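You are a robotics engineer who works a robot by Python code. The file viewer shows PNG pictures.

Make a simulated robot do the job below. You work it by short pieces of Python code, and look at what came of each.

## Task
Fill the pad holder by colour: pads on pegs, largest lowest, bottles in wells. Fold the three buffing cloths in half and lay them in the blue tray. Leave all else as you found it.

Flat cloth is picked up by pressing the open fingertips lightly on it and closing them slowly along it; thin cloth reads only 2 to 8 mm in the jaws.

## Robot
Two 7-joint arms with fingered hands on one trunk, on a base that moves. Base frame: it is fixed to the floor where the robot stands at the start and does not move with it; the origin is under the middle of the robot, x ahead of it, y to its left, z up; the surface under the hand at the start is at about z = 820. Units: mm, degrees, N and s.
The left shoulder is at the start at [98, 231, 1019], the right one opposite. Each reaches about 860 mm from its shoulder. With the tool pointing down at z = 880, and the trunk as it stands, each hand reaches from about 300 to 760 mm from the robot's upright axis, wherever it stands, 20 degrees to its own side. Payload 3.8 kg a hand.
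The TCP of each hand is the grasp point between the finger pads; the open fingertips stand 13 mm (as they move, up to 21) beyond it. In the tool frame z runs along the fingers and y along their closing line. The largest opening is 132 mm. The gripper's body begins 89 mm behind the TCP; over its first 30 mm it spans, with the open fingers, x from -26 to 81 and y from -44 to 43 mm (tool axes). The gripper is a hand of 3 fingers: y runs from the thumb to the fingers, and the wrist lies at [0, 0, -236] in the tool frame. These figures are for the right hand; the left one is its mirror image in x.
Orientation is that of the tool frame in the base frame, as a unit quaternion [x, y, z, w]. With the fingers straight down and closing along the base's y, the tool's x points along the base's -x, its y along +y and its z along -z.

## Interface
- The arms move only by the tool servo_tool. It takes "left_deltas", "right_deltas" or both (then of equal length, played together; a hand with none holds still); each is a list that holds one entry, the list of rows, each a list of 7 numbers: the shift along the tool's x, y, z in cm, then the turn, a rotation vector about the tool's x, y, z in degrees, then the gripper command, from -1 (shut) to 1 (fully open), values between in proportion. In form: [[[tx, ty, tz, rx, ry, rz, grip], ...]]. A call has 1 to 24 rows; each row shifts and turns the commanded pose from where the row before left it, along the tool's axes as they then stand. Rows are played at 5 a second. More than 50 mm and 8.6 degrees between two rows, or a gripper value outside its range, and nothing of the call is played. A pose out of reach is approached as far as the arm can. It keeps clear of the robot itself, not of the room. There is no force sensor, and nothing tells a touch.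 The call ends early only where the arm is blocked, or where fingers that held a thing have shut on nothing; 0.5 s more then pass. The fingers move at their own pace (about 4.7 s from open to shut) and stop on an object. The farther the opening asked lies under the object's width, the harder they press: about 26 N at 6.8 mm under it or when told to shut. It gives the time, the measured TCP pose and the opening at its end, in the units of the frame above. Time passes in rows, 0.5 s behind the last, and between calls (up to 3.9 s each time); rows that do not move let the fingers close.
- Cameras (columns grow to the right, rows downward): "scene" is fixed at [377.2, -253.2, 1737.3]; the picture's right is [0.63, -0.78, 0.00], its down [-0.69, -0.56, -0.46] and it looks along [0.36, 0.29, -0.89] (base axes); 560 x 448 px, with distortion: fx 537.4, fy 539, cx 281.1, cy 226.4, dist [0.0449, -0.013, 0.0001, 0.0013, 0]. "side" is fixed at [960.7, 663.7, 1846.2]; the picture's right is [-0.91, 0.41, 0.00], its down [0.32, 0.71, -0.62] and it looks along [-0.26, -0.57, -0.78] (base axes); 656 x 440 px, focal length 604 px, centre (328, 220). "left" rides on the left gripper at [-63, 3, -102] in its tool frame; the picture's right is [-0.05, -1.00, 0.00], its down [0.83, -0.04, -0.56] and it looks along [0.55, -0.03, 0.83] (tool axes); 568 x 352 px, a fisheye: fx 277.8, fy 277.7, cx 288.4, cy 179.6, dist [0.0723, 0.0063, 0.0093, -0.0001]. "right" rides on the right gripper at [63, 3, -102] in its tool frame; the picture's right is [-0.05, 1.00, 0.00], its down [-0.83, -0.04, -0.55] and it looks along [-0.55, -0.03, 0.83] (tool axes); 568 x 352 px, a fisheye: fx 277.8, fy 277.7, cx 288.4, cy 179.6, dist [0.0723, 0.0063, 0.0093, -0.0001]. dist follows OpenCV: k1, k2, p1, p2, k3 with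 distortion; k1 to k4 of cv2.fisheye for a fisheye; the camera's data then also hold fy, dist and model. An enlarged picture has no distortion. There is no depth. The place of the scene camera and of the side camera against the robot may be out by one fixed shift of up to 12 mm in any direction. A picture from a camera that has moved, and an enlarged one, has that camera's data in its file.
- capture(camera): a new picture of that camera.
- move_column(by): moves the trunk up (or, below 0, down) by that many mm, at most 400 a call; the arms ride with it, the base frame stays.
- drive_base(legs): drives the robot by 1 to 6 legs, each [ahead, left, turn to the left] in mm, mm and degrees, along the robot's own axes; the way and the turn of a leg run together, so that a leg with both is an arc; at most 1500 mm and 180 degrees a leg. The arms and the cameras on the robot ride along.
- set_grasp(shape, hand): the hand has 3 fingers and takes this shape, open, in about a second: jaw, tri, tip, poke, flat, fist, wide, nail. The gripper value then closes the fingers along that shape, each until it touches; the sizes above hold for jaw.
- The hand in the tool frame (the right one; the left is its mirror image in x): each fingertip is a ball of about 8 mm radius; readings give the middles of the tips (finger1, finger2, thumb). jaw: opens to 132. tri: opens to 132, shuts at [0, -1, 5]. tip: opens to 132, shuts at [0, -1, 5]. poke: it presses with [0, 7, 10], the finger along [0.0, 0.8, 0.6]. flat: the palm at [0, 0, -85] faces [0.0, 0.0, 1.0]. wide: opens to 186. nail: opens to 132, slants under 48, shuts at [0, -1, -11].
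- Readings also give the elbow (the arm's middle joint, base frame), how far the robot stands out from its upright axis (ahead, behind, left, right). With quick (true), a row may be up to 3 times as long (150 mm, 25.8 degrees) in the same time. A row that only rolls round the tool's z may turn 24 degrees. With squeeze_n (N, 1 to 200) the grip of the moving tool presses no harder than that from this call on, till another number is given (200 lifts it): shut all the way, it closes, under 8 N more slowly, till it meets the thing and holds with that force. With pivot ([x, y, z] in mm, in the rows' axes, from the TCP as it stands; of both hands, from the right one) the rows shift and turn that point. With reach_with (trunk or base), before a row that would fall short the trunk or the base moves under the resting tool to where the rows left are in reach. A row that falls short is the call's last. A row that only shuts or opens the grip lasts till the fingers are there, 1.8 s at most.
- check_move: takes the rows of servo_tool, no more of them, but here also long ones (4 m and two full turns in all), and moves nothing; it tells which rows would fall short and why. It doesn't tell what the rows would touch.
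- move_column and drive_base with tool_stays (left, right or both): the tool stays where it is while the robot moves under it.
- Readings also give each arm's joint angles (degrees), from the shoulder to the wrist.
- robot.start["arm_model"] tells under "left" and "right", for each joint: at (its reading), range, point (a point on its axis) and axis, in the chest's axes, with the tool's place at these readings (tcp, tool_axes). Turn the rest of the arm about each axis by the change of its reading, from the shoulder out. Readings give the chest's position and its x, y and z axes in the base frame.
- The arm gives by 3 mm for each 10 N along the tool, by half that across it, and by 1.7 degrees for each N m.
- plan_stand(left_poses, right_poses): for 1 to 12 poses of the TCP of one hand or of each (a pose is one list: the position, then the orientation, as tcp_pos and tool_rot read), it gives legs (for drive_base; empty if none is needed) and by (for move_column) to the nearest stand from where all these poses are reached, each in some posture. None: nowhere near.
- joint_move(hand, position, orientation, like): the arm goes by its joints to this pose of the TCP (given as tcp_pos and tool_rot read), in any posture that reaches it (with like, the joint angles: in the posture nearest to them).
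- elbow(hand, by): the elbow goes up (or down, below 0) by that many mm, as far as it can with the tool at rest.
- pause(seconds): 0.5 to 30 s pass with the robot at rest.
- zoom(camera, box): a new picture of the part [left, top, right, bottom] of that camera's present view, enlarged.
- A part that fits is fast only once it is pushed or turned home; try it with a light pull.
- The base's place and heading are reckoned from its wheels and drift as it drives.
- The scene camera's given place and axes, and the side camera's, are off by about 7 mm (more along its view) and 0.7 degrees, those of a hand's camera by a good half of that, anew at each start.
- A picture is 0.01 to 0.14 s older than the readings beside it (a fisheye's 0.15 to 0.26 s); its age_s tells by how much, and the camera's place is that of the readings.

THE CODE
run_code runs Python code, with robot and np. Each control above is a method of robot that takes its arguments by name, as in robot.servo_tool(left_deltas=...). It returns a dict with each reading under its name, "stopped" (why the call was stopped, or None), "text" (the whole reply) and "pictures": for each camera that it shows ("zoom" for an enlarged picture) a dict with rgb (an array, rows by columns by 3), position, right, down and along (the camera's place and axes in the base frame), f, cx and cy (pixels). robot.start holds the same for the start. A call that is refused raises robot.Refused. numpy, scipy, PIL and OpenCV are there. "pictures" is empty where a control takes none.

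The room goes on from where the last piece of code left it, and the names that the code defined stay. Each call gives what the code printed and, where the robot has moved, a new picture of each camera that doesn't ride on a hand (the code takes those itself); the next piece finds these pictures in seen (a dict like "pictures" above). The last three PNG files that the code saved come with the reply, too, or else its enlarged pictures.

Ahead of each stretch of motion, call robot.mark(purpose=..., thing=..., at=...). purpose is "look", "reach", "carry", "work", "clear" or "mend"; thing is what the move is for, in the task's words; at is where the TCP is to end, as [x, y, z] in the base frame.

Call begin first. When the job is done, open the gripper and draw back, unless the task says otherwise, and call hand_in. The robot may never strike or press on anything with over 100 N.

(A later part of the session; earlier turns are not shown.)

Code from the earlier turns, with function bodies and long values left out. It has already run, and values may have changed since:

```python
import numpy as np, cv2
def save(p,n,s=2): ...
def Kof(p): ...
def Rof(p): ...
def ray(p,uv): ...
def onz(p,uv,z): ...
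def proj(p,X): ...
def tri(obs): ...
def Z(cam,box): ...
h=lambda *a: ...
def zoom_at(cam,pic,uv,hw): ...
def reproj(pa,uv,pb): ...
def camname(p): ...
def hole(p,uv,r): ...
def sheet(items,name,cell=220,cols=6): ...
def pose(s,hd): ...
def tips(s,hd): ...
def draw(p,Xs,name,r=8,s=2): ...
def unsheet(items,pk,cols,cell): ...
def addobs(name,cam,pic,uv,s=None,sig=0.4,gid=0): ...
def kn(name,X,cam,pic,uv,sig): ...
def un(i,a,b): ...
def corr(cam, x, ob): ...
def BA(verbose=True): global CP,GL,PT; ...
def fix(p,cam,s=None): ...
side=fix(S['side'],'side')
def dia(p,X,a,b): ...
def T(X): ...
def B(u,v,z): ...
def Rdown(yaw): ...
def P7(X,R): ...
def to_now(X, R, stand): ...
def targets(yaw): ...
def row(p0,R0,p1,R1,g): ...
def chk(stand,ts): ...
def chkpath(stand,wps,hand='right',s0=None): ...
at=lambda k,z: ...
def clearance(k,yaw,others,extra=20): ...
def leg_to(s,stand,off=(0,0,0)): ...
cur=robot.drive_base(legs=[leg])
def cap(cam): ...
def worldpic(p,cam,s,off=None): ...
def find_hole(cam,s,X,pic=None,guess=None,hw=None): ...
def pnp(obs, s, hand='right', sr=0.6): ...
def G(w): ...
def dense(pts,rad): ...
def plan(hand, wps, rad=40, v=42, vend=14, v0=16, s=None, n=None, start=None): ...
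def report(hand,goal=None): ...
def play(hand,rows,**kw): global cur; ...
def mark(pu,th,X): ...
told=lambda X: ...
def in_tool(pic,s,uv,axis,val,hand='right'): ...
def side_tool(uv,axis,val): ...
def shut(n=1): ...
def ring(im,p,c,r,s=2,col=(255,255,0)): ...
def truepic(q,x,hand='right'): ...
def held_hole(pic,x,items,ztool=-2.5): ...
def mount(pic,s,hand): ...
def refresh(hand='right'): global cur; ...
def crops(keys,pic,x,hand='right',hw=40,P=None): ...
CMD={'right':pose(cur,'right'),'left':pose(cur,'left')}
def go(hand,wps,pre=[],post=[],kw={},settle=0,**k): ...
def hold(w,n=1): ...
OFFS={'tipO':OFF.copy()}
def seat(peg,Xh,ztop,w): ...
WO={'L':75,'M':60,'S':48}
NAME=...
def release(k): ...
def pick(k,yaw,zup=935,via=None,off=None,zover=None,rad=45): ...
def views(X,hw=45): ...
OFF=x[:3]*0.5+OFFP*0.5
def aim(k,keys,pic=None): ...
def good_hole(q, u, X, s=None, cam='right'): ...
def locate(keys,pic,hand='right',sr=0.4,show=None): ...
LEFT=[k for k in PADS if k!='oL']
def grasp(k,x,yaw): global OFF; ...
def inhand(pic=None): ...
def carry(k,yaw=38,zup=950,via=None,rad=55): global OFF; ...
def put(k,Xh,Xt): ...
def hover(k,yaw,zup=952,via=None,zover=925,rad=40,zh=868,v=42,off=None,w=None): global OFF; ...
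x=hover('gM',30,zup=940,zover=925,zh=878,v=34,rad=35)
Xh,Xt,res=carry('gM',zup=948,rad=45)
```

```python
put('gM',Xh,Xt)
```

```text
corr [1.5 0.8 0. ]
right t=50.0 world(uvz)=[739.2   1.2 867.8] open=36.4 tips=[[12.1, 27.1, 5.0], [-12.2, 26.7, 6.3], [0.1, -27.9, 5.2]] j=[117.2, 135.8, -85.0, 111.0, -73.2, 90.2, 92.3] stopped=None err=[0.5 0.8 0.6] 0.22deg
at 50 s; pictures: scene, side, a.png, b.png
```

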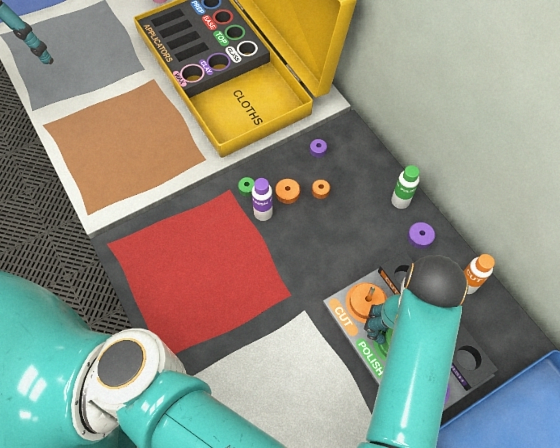

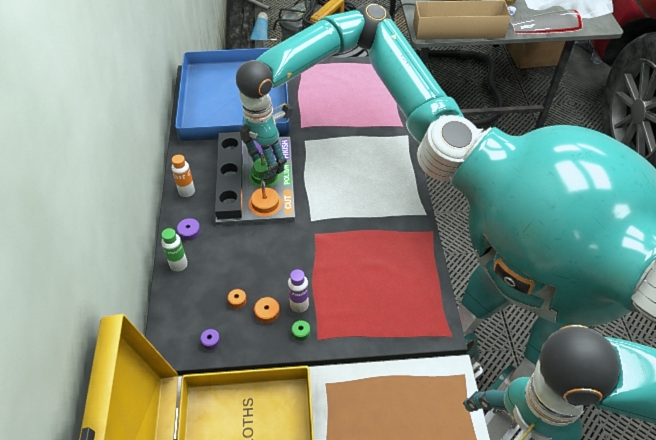

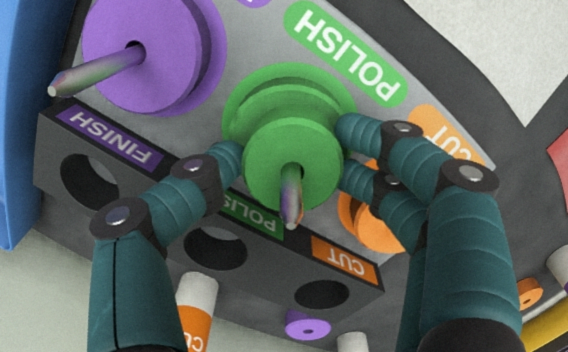

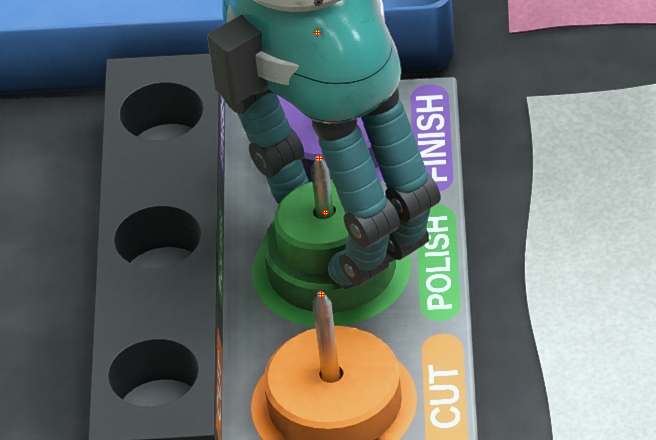

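```python
release('gM')
x=hover('pM',35,zup=950,zover=948,zh=874,v=36,rad=30,off=np.array([1.6,-3.2,-0.4]))
```

```text
right t=54.5 world(uvz)=[904.2 141.4 873.2] open=59.0 tips=[[12.0, 37.9, 4.6], [-12.4, 37.6, 5.3], [0.3, -38.6, 5.6]] j=[111.1, 95.9, -72.3, 68.8, -80.0, 96.8, 93.5] stopped=None err=[ 0.3  0.6 -0.8] 0.35deg
pnp [1.89, -3.47, -0.24, 0.12, -0.02, -0.27] ['pM', 'pS'] [0. 0.]
pad in tool [ 0.5 -0.2 35.6] cmd-meas [-0.3 -0.6  0.8]
at 55 s; pictures: scene, side, a.png
```

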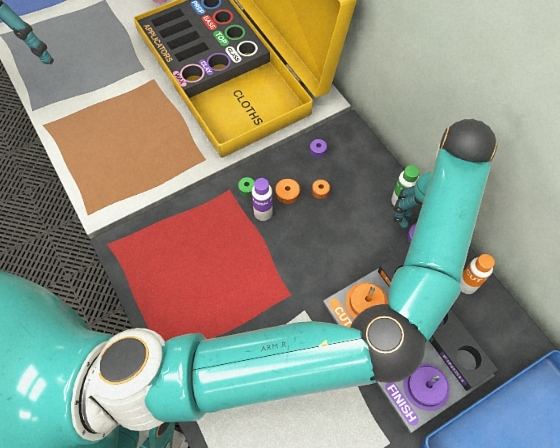

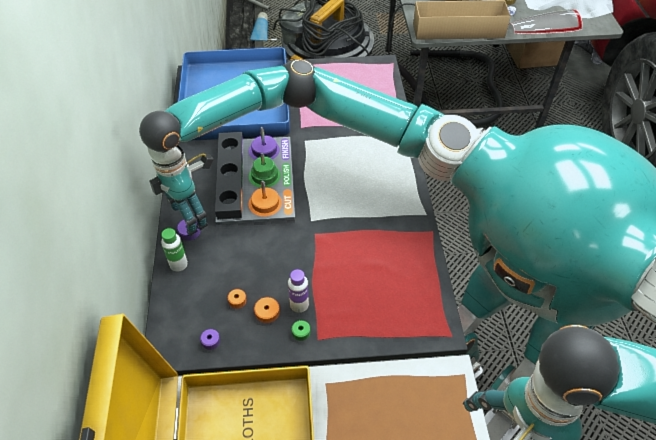

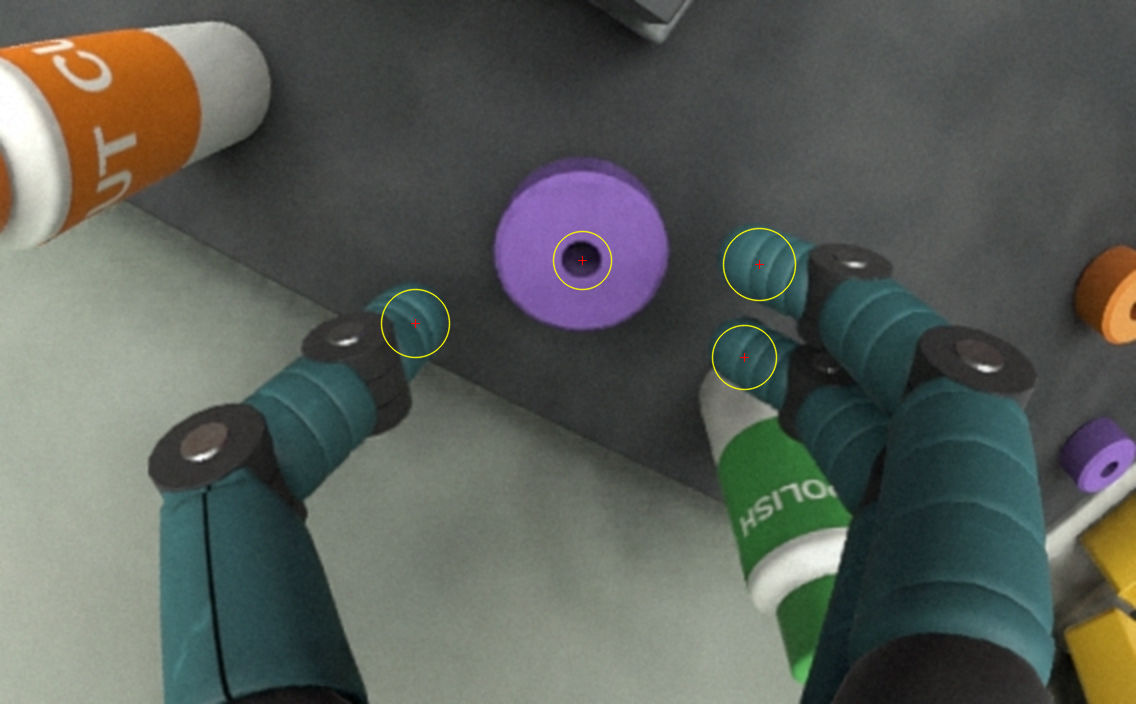

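```python
grasp('pM',x,35)
Xh,Xt,res=carry('pM',zup=955,rad=40)
```

```text
right t=56.8 world(uvz)=[903.8 141.2 834.2] open=40.0 tips=[[12.0, 26.6, 4.6], [-12.4, 28.2, 5.1], [0.1, -27.4, 3.2]] j=[106.1, 96.4, -73.3, 71.5, -78.7, 90.8, 94.3] stopped=None err=[-0.1  0.6 -0.8] 0.35deg
hole in tool [-2.   0.6 -2.7] True
right t=60.2 world(uvz)=[738.6 -82.2 927.2] open=36.4 tips=[[11.9, 25.9, 5.2], [-12.4, 26.9, 5.0], [0.3, -27.7, 3.4]] j=[118.7, 141.1, -79.4, 98.8, -72.8, 102.0, 77.1] stopped=None err=[ 0.   0.5 -0.8] 0.40deg
no features
hole by hand cam [739.9 -80.3 929.9] tri [738.8 -80.9 931.6] [0.3 0.3] in tool [-0.9  0.9 -4.4]
peg [740.  -80.9 904.4]
at 60 s; pictures: scene, side, b.png, a.png
```

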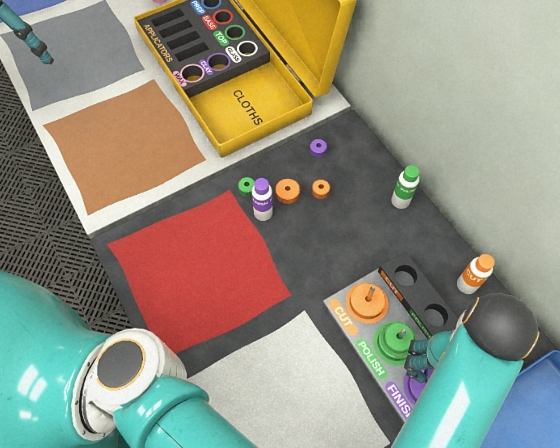

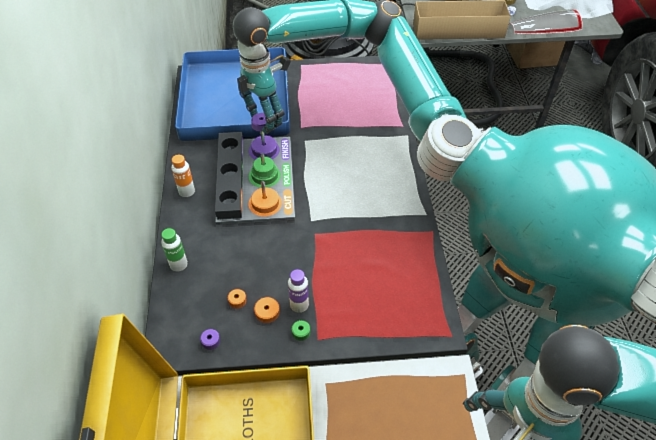

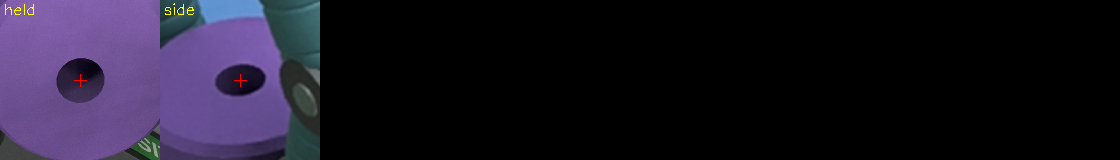

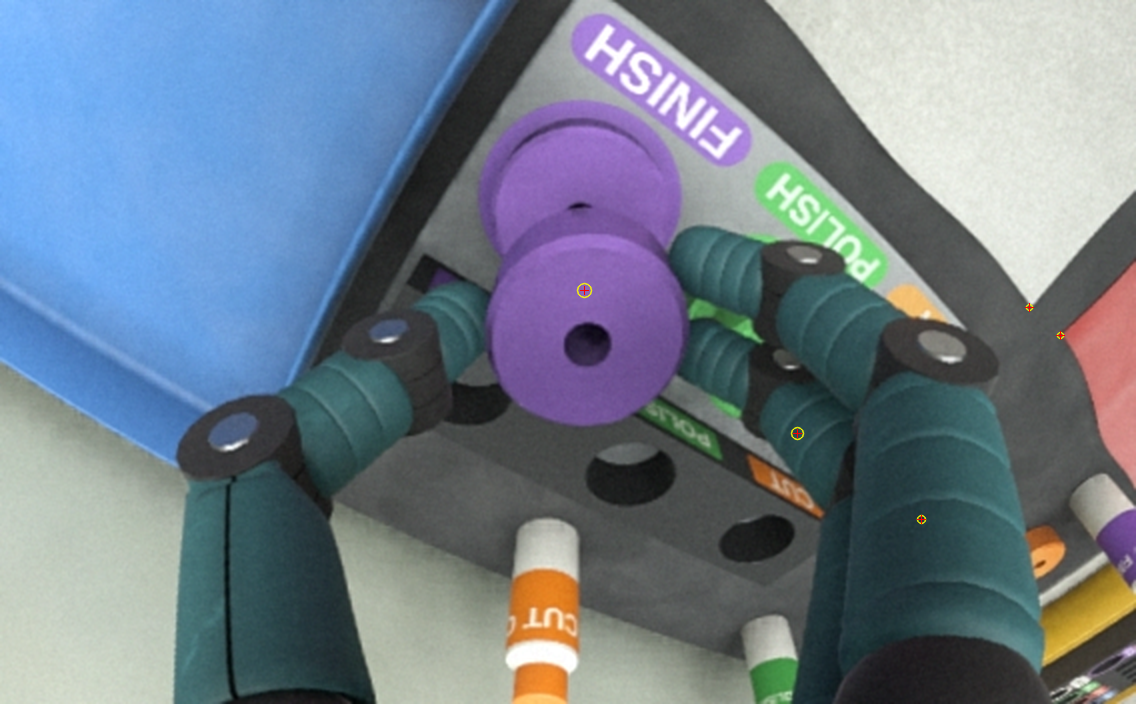

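```python
put('pM',Xh,Xt)
```

```text
corr [ 0.8 -0.2  0. ]
right t=62.0 world(uvz)=[739.6 -82.7 868. ] open=36.7 tips=[[11.9, 25.9, 5.2], [-12.4, 26.9, 5.0], [0.3, -27.7, 3.4]] j=[119.0, 142.4, -89.6, 103.0, -74.7, 91.8, 77.1] stopped=None err=[0.1 0.2 0.6] 0.31deg
at 62 s; pictures: scene, side, a.png, b.png
```

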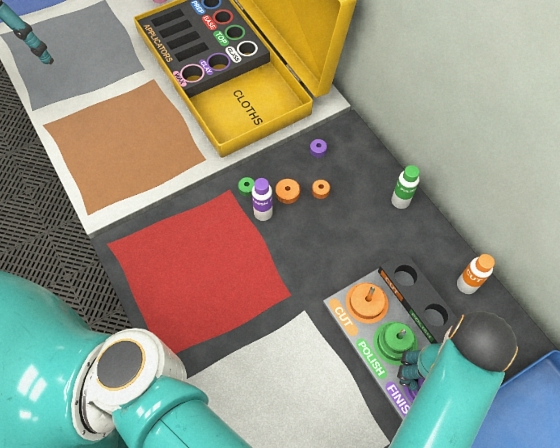

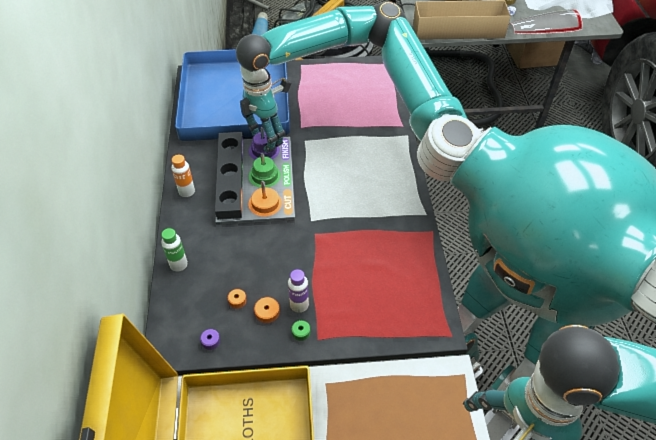

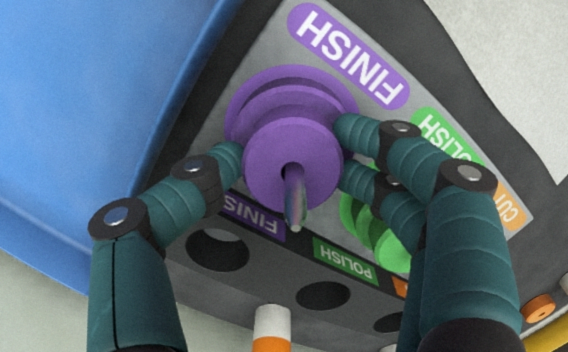

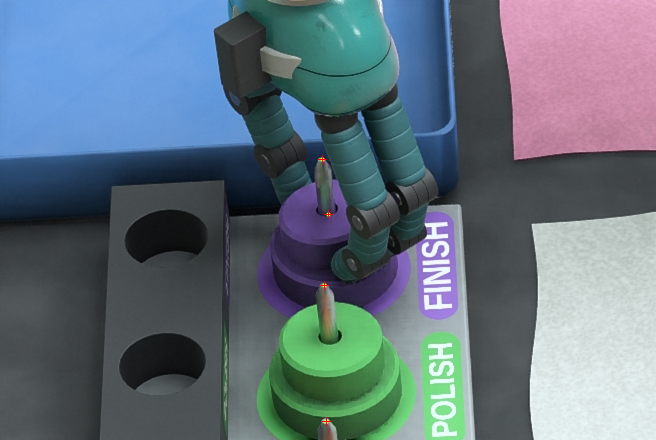

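```python
release('pM')
x=hover('oM',36,zup=950,via=[B(762,270,955)],zover=955,zh=872,rad=24,w=58,off=np.array([1.9,-1.6,-0.5]))
print(x);save(zoom_at('side',cap('side'),proj(side,at('oM',900)),60),'b.png',1)
```

```text
right t=67.3 world(uvz)=[740.4 352.3 871.6] open=57.2 tips=[[11.6, 36.9, 5.3], [-11.8, 36.5, 4.8], [0.0, -38.1, 3.8]] j=[117.3, 80.9, -68.9, 98.4, -78.5, 97.2, 138.1] stopped=None err=[-0.   1.3 -0.4] 0.38deg
pnp [1.32, -0.9, -0.36, 0.01, -0.07, -0.31] ['oM', 'pS'] [0. 0.]
pad in tool [-0.1 -2.1 34. ] cmd-meas [ 0.  -1.3  0.4]
[ 1.3 -0.9 -0.4  0.  -0.1 -0.3]
at 67 s; pictures: scene, side, a.png, b.png
```

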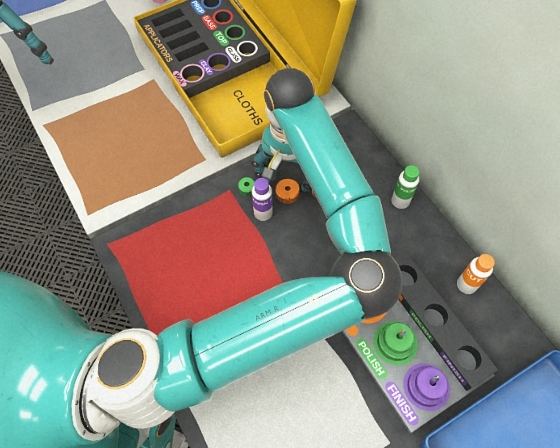

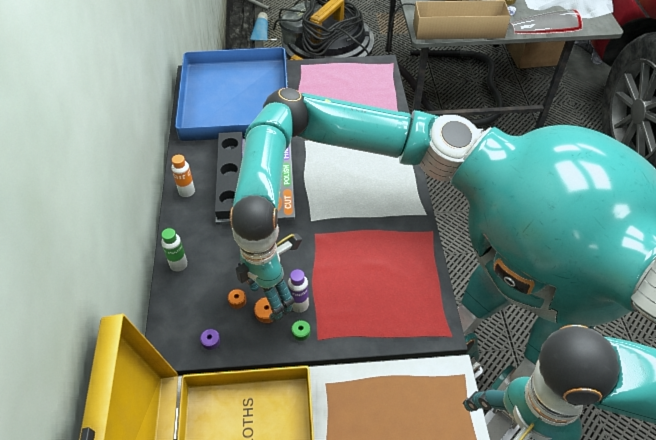

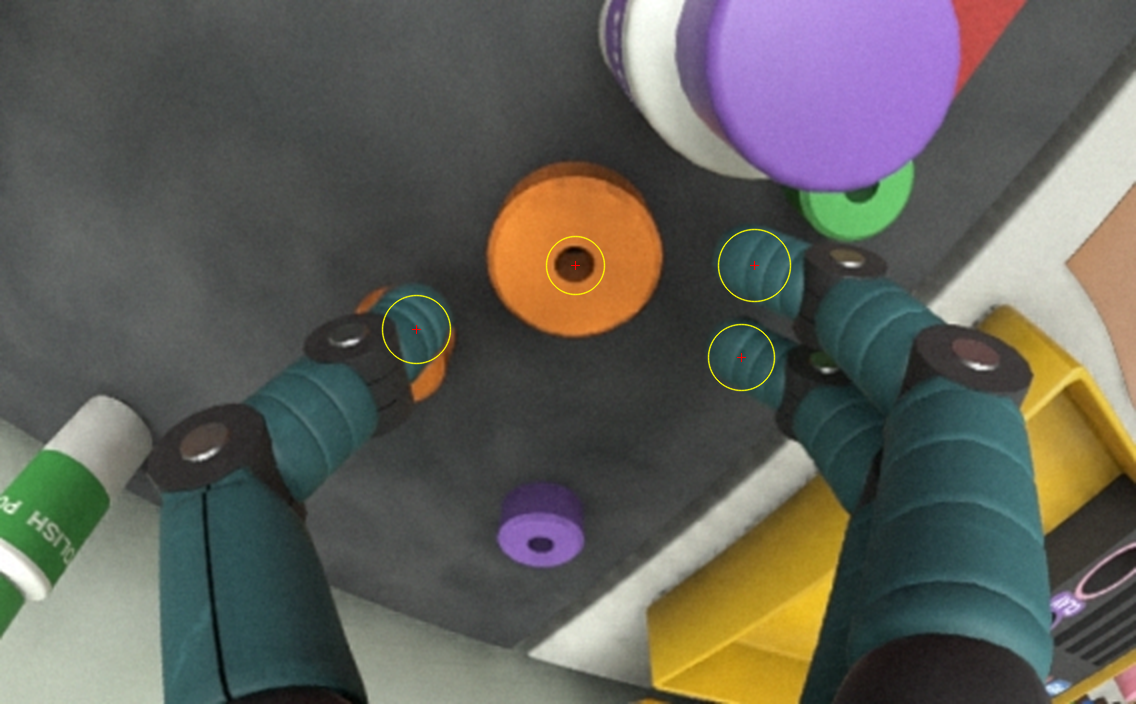

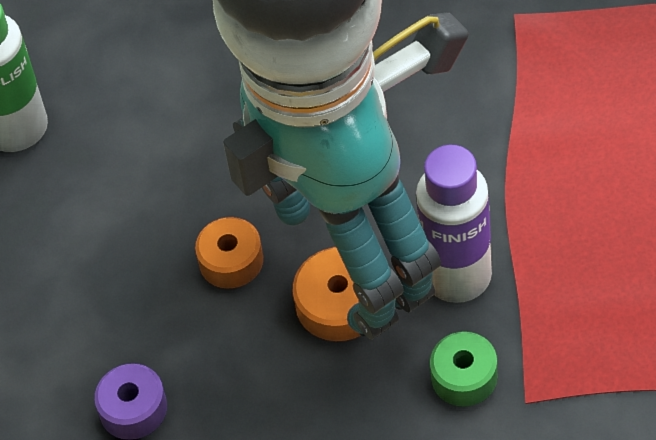

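```python
grasp('oM',x,36)
Xh,Xt,res=carry('oM',zup=955,via=[B(762,270,955)],rad=30)
```

```text
right t=69.8 world(uvz)=[740.2 351.9 834.7] open=40.0 tips=[[12.4, 28.4, 5.2], [-12.0, 28.5, 5.3], [0.2, -27.6, 4.2]] j=[113.2, 81.0, -69.8, 100.1, -80.8, 92.8, 138.3] stopped=None err=[-0.3  1.  -0.3] 0.43deg
hole in tool [-0.6  0.9 -2.7] True
right t=73.3 world(uvz)=[740.1  84.  928. ] open=36.7 tips=[[11.7, 26.7, 5.3], [-12.7, 26.9, 4.7], [-0.3, -26.8, 4.3]] j=[116.6, 124.6, -70.4, 109.8, -68.8, 100.2, 105.9] stopped=None err=[ 0.4  0.8 -0. ] 0.36deg
no features
hole by hand cam [739.7  84.5 930.7] tri [739.3  84.3 931.3] [0. 0.] in tool [ 0.4  0.7 -3.3]
peg [739.9  84.2 904.3]
at 73 s; pictures: scene, side, b.png, a.png
```

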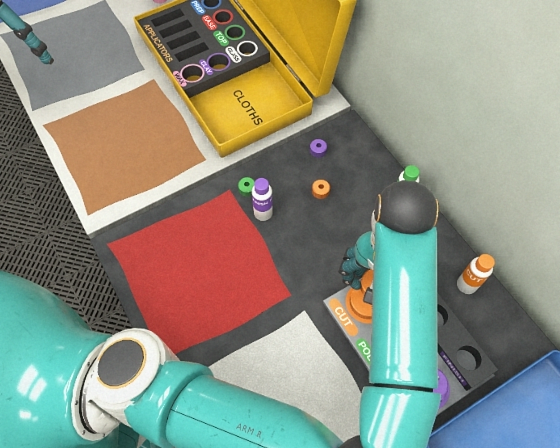

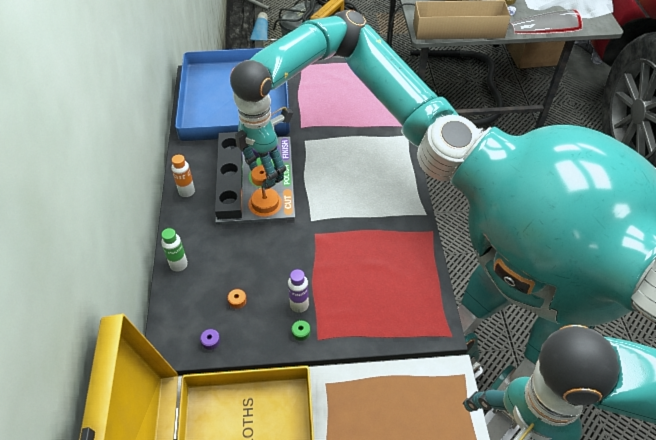

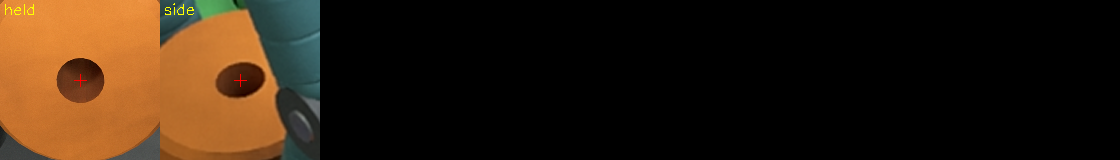

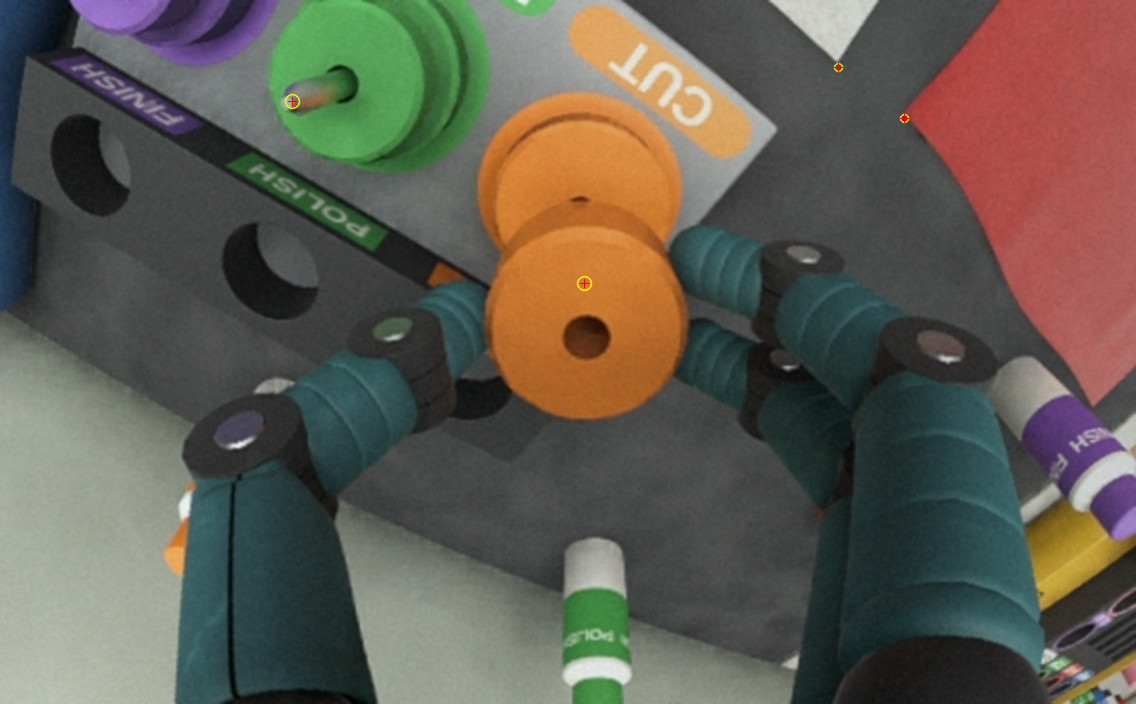

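```python
put('oM',Xh,Xt)
```

```text
corr [ 0.4 -0.2  0. ]
right t=74.9 world(uvz)=[741.   83.8 868.3] open=37.4 tips=[[12.1, 25.3, 4.6], [-12.7, 26.9, 4.7], [-0.3, -26.8, 4.3]] j=[111.3, 126.1, -76.8, 114.2, -71.3, 88.3, 105.3] stopped=None err=[0.9 0.6 1. ] 0.26deg
at 75 s; pictures: scene, side, a.png, b.png
```

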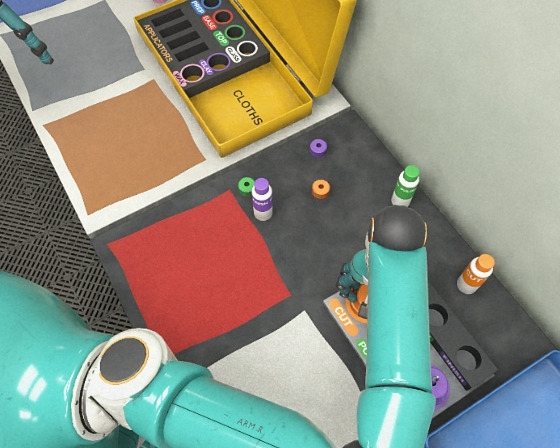

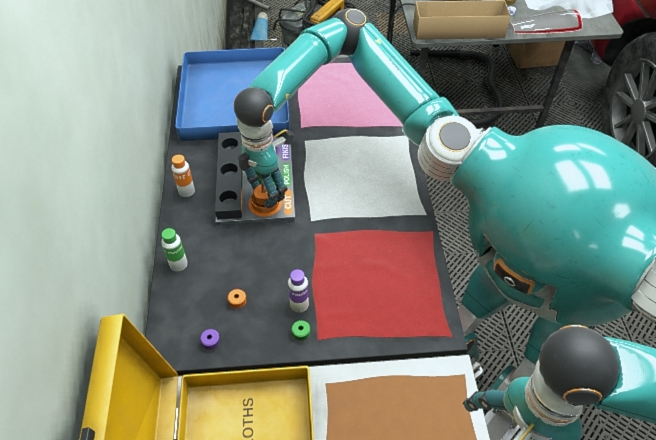

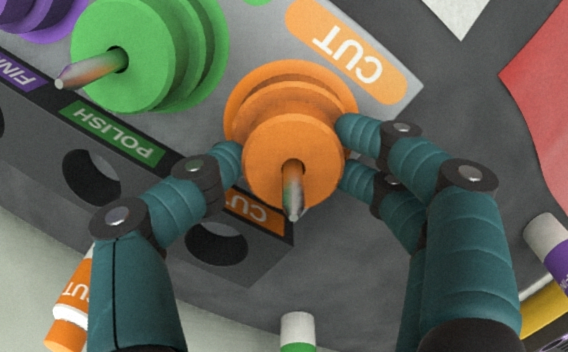

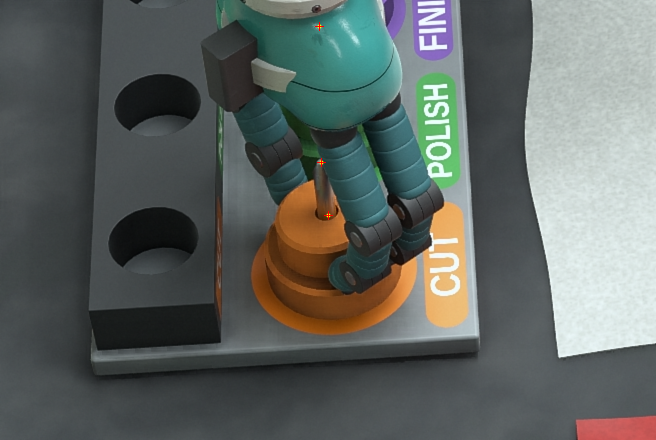

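```python
release('oM')
x=hover('oS',38,zup=942,zover=915,zh=868,rad=35,off=np.array([1.7,-1.4,-0.4]))
```

```text
right t=79.0 world(uvz)=[798.4 322.2 867.1] open=49.0 tips=[[12.2, 31.3, 4.2], [-11.5, 32.1, 4.9], [0.5, -32.4, 4.1]] j=[115.3, 82.8, -69.4, 88.8, -80.4, 97.3, 124.2] stopped=None err=[ 0.   0.8 -0.9] 0.26deg
pnp [1.99, -1.35, 0.4, 0.19, 0.07, -0.37] ['oS', 'pS', 'gS'] [0. 0. 0.]
pad in tool [ 0.5 -0.7 30.2] cmd-meas [-0.  -0.8  0.9]
at 79 s; pictures: scene, side, a.png
```

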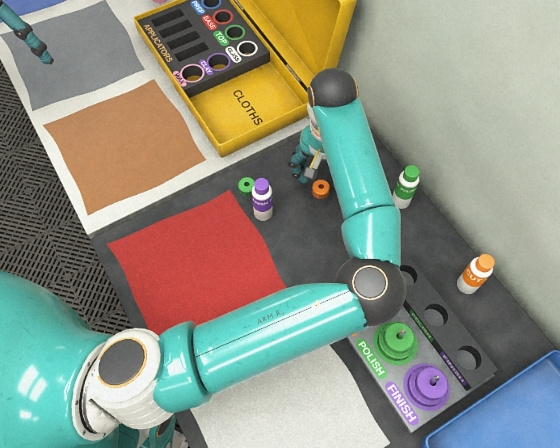

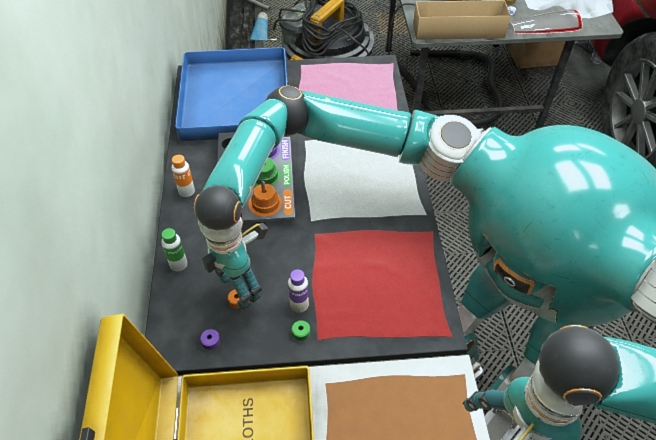

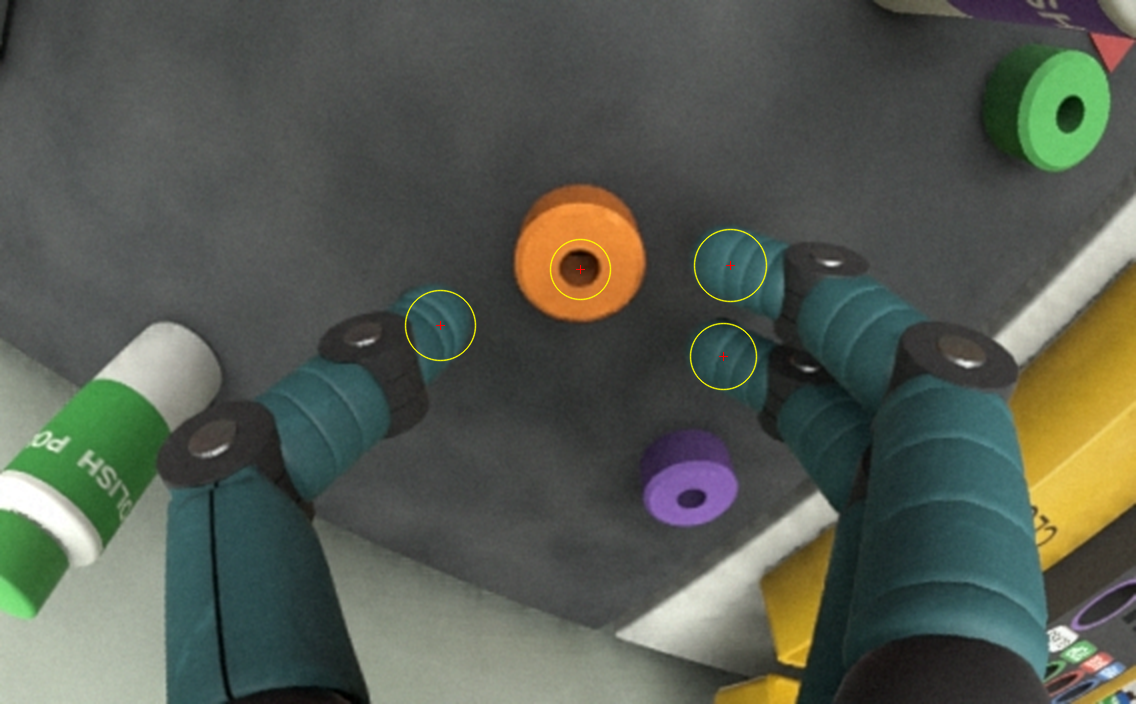

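```python
grasp('oS',x,38)
Xh,Xt,res=carry('oS',zup=935,rad=60)
```

```text
right t=81.7 world(uvz)=[798.1 322.4 834.5] open=27.7 tips=[[12.5, 19.3, 4.4], [-12.2, 21.0, 5.0], [-0.6, -20.9, 2.8]] j=[111.6, 82.9, -70.0, 90.5, -81.7, 93.1, 124.7] stopped=None err=[-0.2  1.1 -0.5] 0.26deg
hole in tool [-2.2  0.9 -2.7] True
right t=84.8 world(uvz)=[738.7  82.9 927.2] open=24.8 tips=[[12.0, 21.1, 5.1], [-12.2, 21.0, 5.0], [0.1, -21.5, 3.8]] j=[117.1, 124.8, -71.0, 110.2, -68.9, 100.1, 105.9] stopped=None err=[ 0.3  0.7 -0.8] 0.26deg
no features
hole by hand cam [739.9  84.5 929.9] tri [732.7  83.2 934.9] [4.4 4.4] in tool [ 4.5  3.9 -7.7]
peg [739.9  84.2 904.3]
at 85 s; pictures: scene, side, b.png, a.png
```

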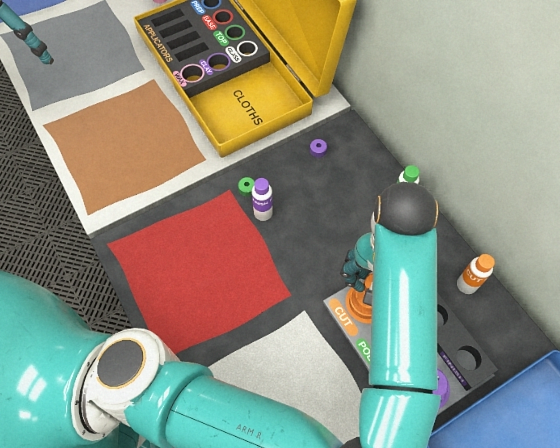

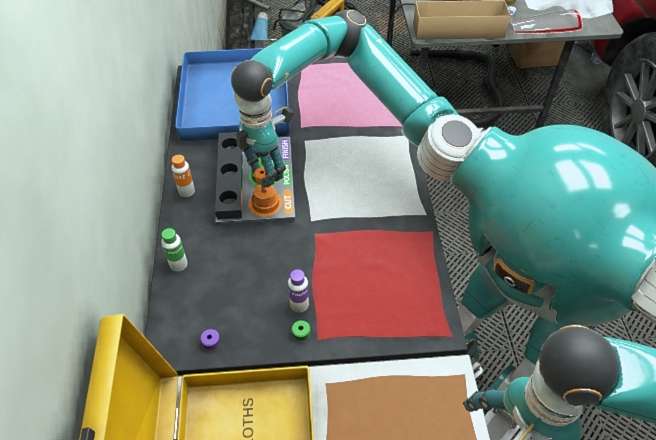

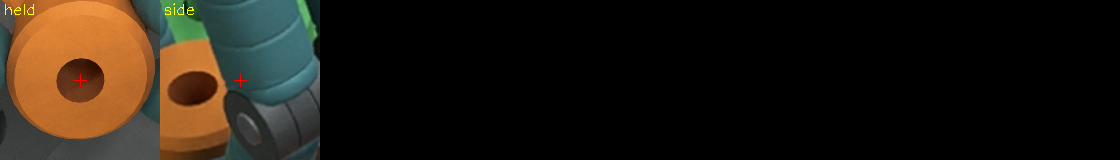

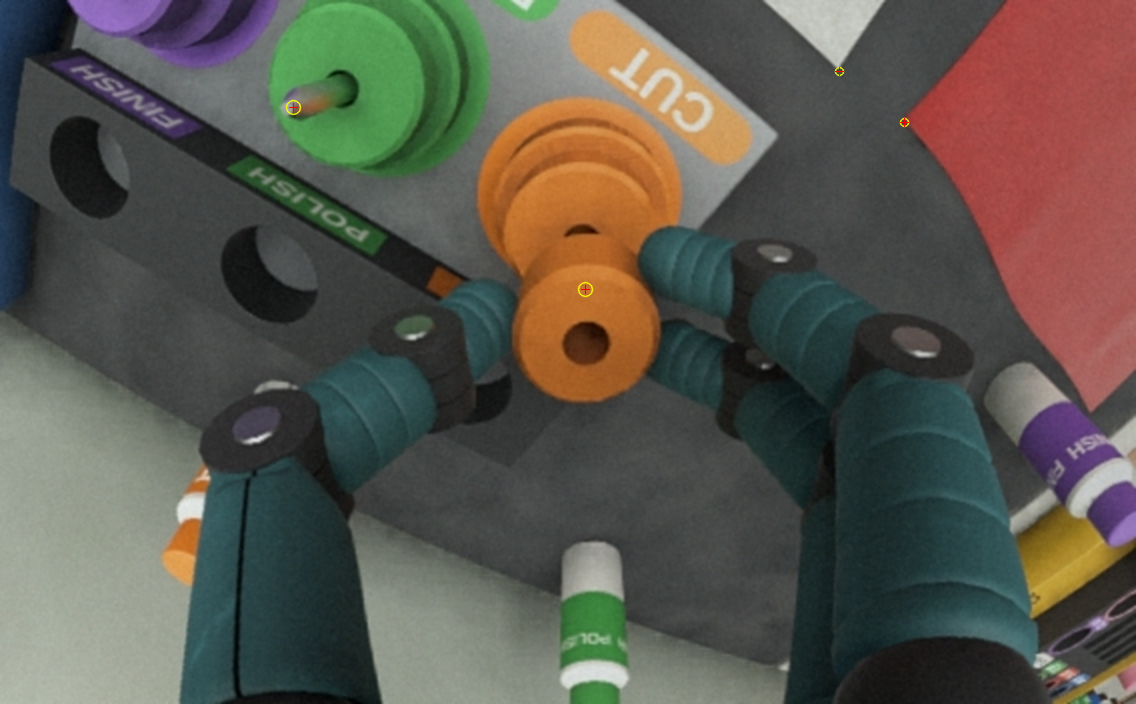

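```python
def held_hole(pic,x,items,ztool=-2.5):
    p,R=pose(cur,'right'); Xg=p+OFF+R.apply([0,0,ztool])
    q,u,r,e=find_hole('right',cur,Xg,pic); items.append((q,u,3*r,'held'))
    w=truepic(q,x); Xh=onz(w,u,p[2]+x[2]-ztool)
    sd=cap('side');q2=zoom_at('side',sd,proj(side,Xh),36);w2=fix(q2,'side');u0=proj(w2,Xh);r2=5.6*q2['f']/np.linalg.norm(Xh-w2['position'])
    gm=cv2.GaussianBlur(q2['rgb'].astype(float).max(2),(0,0),0.8);yy,xx=np.mgrid[:gm.shape[0],:gm.shape[1]];d=np.hypot(xx-u0[0],yy-u0[1])
    lev=np.percentile(gm[(d>1.3*r2)&(d<1.6*r2)],60)
    m=cv2.morphologyEx(((gm<0.78*lev)&(d<1.7*r2)).astype(np.uint8),cv2.MORPH_OPEN,np.ones((3,3),np.uint8))
    cs,_=cv2.findContours(m,cv2.RETR_EXTERNAL,cv2.CHAIN_APPROX_NONE)
    c=max(cs,key=lambda c:cv2.pointPolygonTest(c,(float(u0[0]),float(u0[1])),True));e=cv2.fitEllipse(c);u2=np.array(e[0])
    items.append((q2,u2,3*r2,'side'))
    Xt,res=tri([(w,u),(w2,u2)])
    print('hole by hand cam',T(Xh),'tri',T(Xt),res,'size',np.array(e[1])*5.6/r2,'in tool',R.inv().apply(Xt-p-x[:3]))
    return Xh,Xt,res
items=[];Xh,Xt,res=held_hole(cap('right'),np.r_[OFF,0,0,0],items,-2.7);sheet(items,'a.png',cols=4,cell=160)
```

```text
hole by hand cam [739.9  84.5 929.9] tri [739.1  83.9 931.2] [0.1 0.1] size [ 7.1 10.6] in tool [-1.   0.5 -4.1]
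at 85 s; pictures: a.png
```

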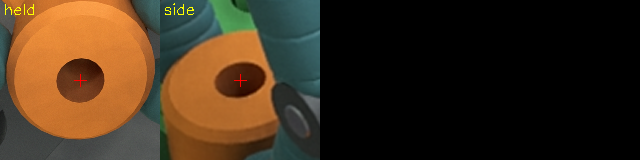

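```python
put('oS',Xh,Xt)
```

```text
corr [0.5 0.1 0. ]
right t=86.4 world(uvz)=[739.3  83.1 888.1] open=25.6 tips=[[12.0, 21.1, 5.1], [-12.2, 21.0, 5.0], [0.1, -21.5, 3.8]] j=[113.6, 126.1, -75.3, 113.3, -70.5, 92.2, 105.4] stopped=None err=[0.4 0.7 0.3] 0.26deg
at 86 s; pictures: scene, side, a.png, b.png
```

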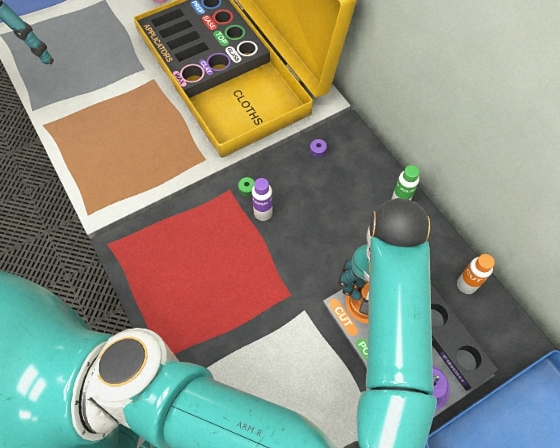

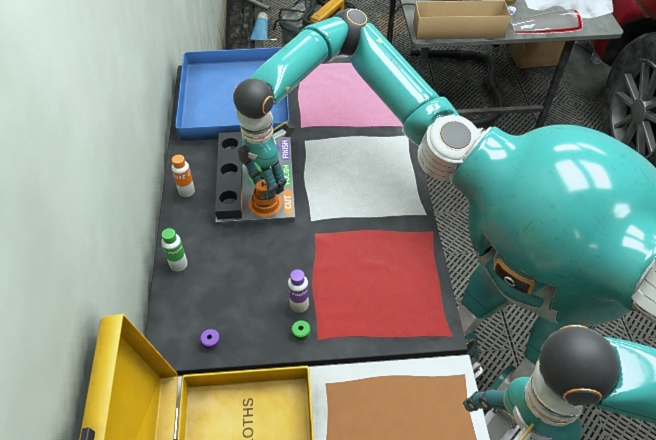

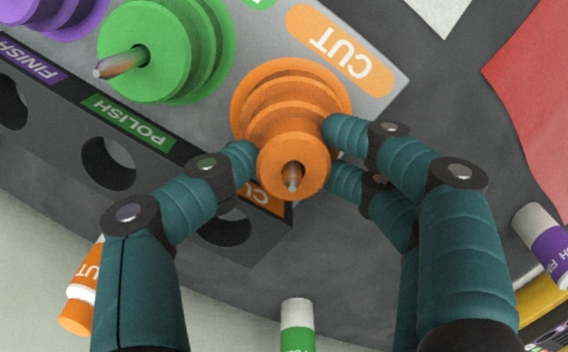

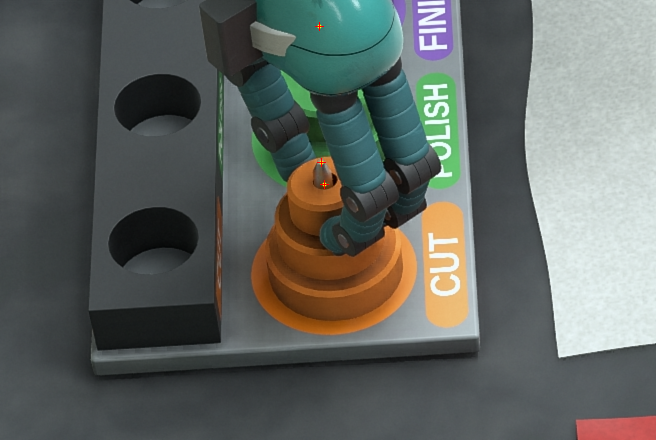

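```python
release('oS')
x=hover('gS',55,zup=952,via=[B(700,310,957)],zover=955,zh=872,rad=24,off=np.array([1.1,-0.6,-0.3]))
save(zoom_at('side',cap('side'),proj(side,at('gS',900)),60),'b.png',1)
```

```text
right t=91.1 world(uvz)=[677.3 401.6 871.4] open=47.2 tips=[[11.7, 31.6, 4.9], [-12.0, 32.7, 5.3], [0.0, -32.9, 4.1]] j=[119.1, 73.2, -68.0, 103.8, -78.5, 97.5, 132.6] stopped=None err=[ 0.1  1.2 -0.6] 0.17deg
pnp [1.68, 0.39, -0.27, 0.01, -0.0, -0.3] ['gS'] [0.]
pad in tool [ 1.8 -1.4 33.7] cmd-meas [-0.1 -1.2  0.6]
at 91 s; pictures: scene, side, a.png, b.png
```

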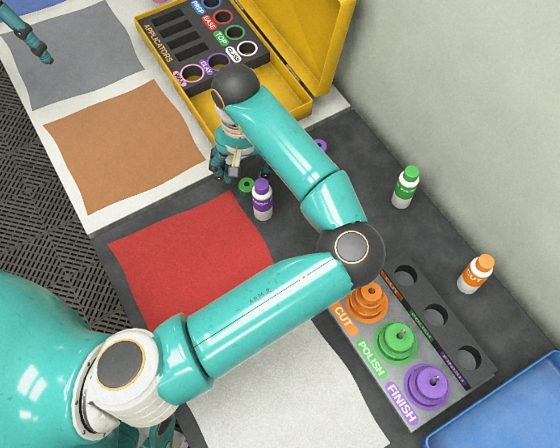

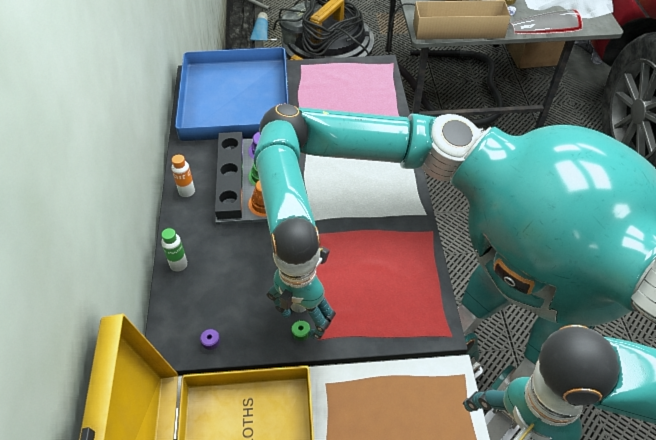

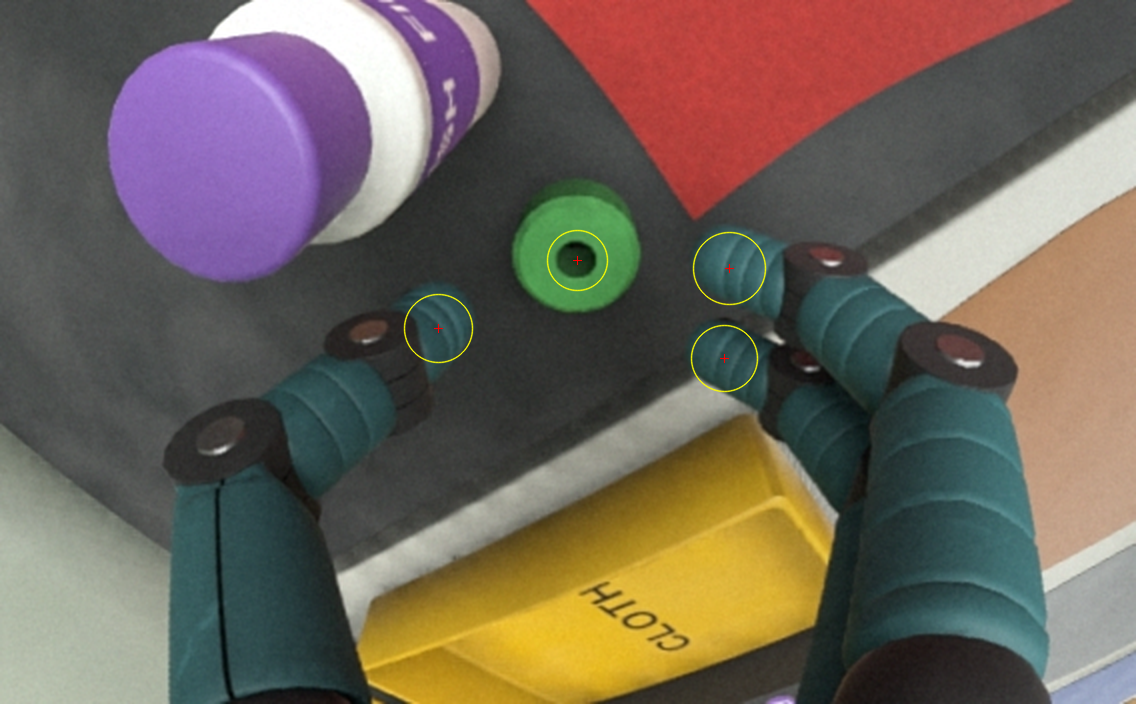

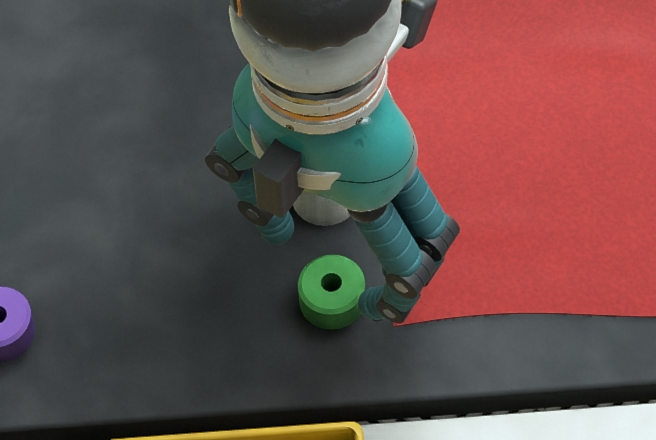

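```python
grasp('gS',x,55)
Xh,Xt,res=carry('gS',zup=964,via=[B(700,290,962)],rad=22)
```

```text
right t=93.4 world(uvz)=[677.1 401.2 834.8] open=27.4 tips=[[11.8, 20.9, 4.3], [-12.6, 22.4, 4.9], [0.7, -21.8, 3.9]] j=[115.2, 73.3, -69.0, 105.8, -81.5, 93.6, 133.1] stopped=None err=[-0.2  0.9 -0.2] 0.17deg
hole in tool [-0.8  0.5 -2.7] True
right t=97.2 world(uvz)=[740.    1.4 927.3] open=25.6 tips=[[11.9, 20.3, 4.6], [-11.3, 21.0, 5.8], [0.7, -21.8, 3.9]] j=[118.1, 134.4, -75.4, 106.3, -70.2, 100.7, 91.8] stopped=None err=[ 0.5  0.6 -0.7] 0.34deg
no features
hole by hand cam [740.8   2.9 930. ] tri [740.4   2.7 930.6] [0. 0.] size [ 7.3 10.8] in tool [-1.1  0.7 -3.3]
peg [740.    1.6 904.3]
at 97 s; pictures: scene, side, b.png, a.png
```

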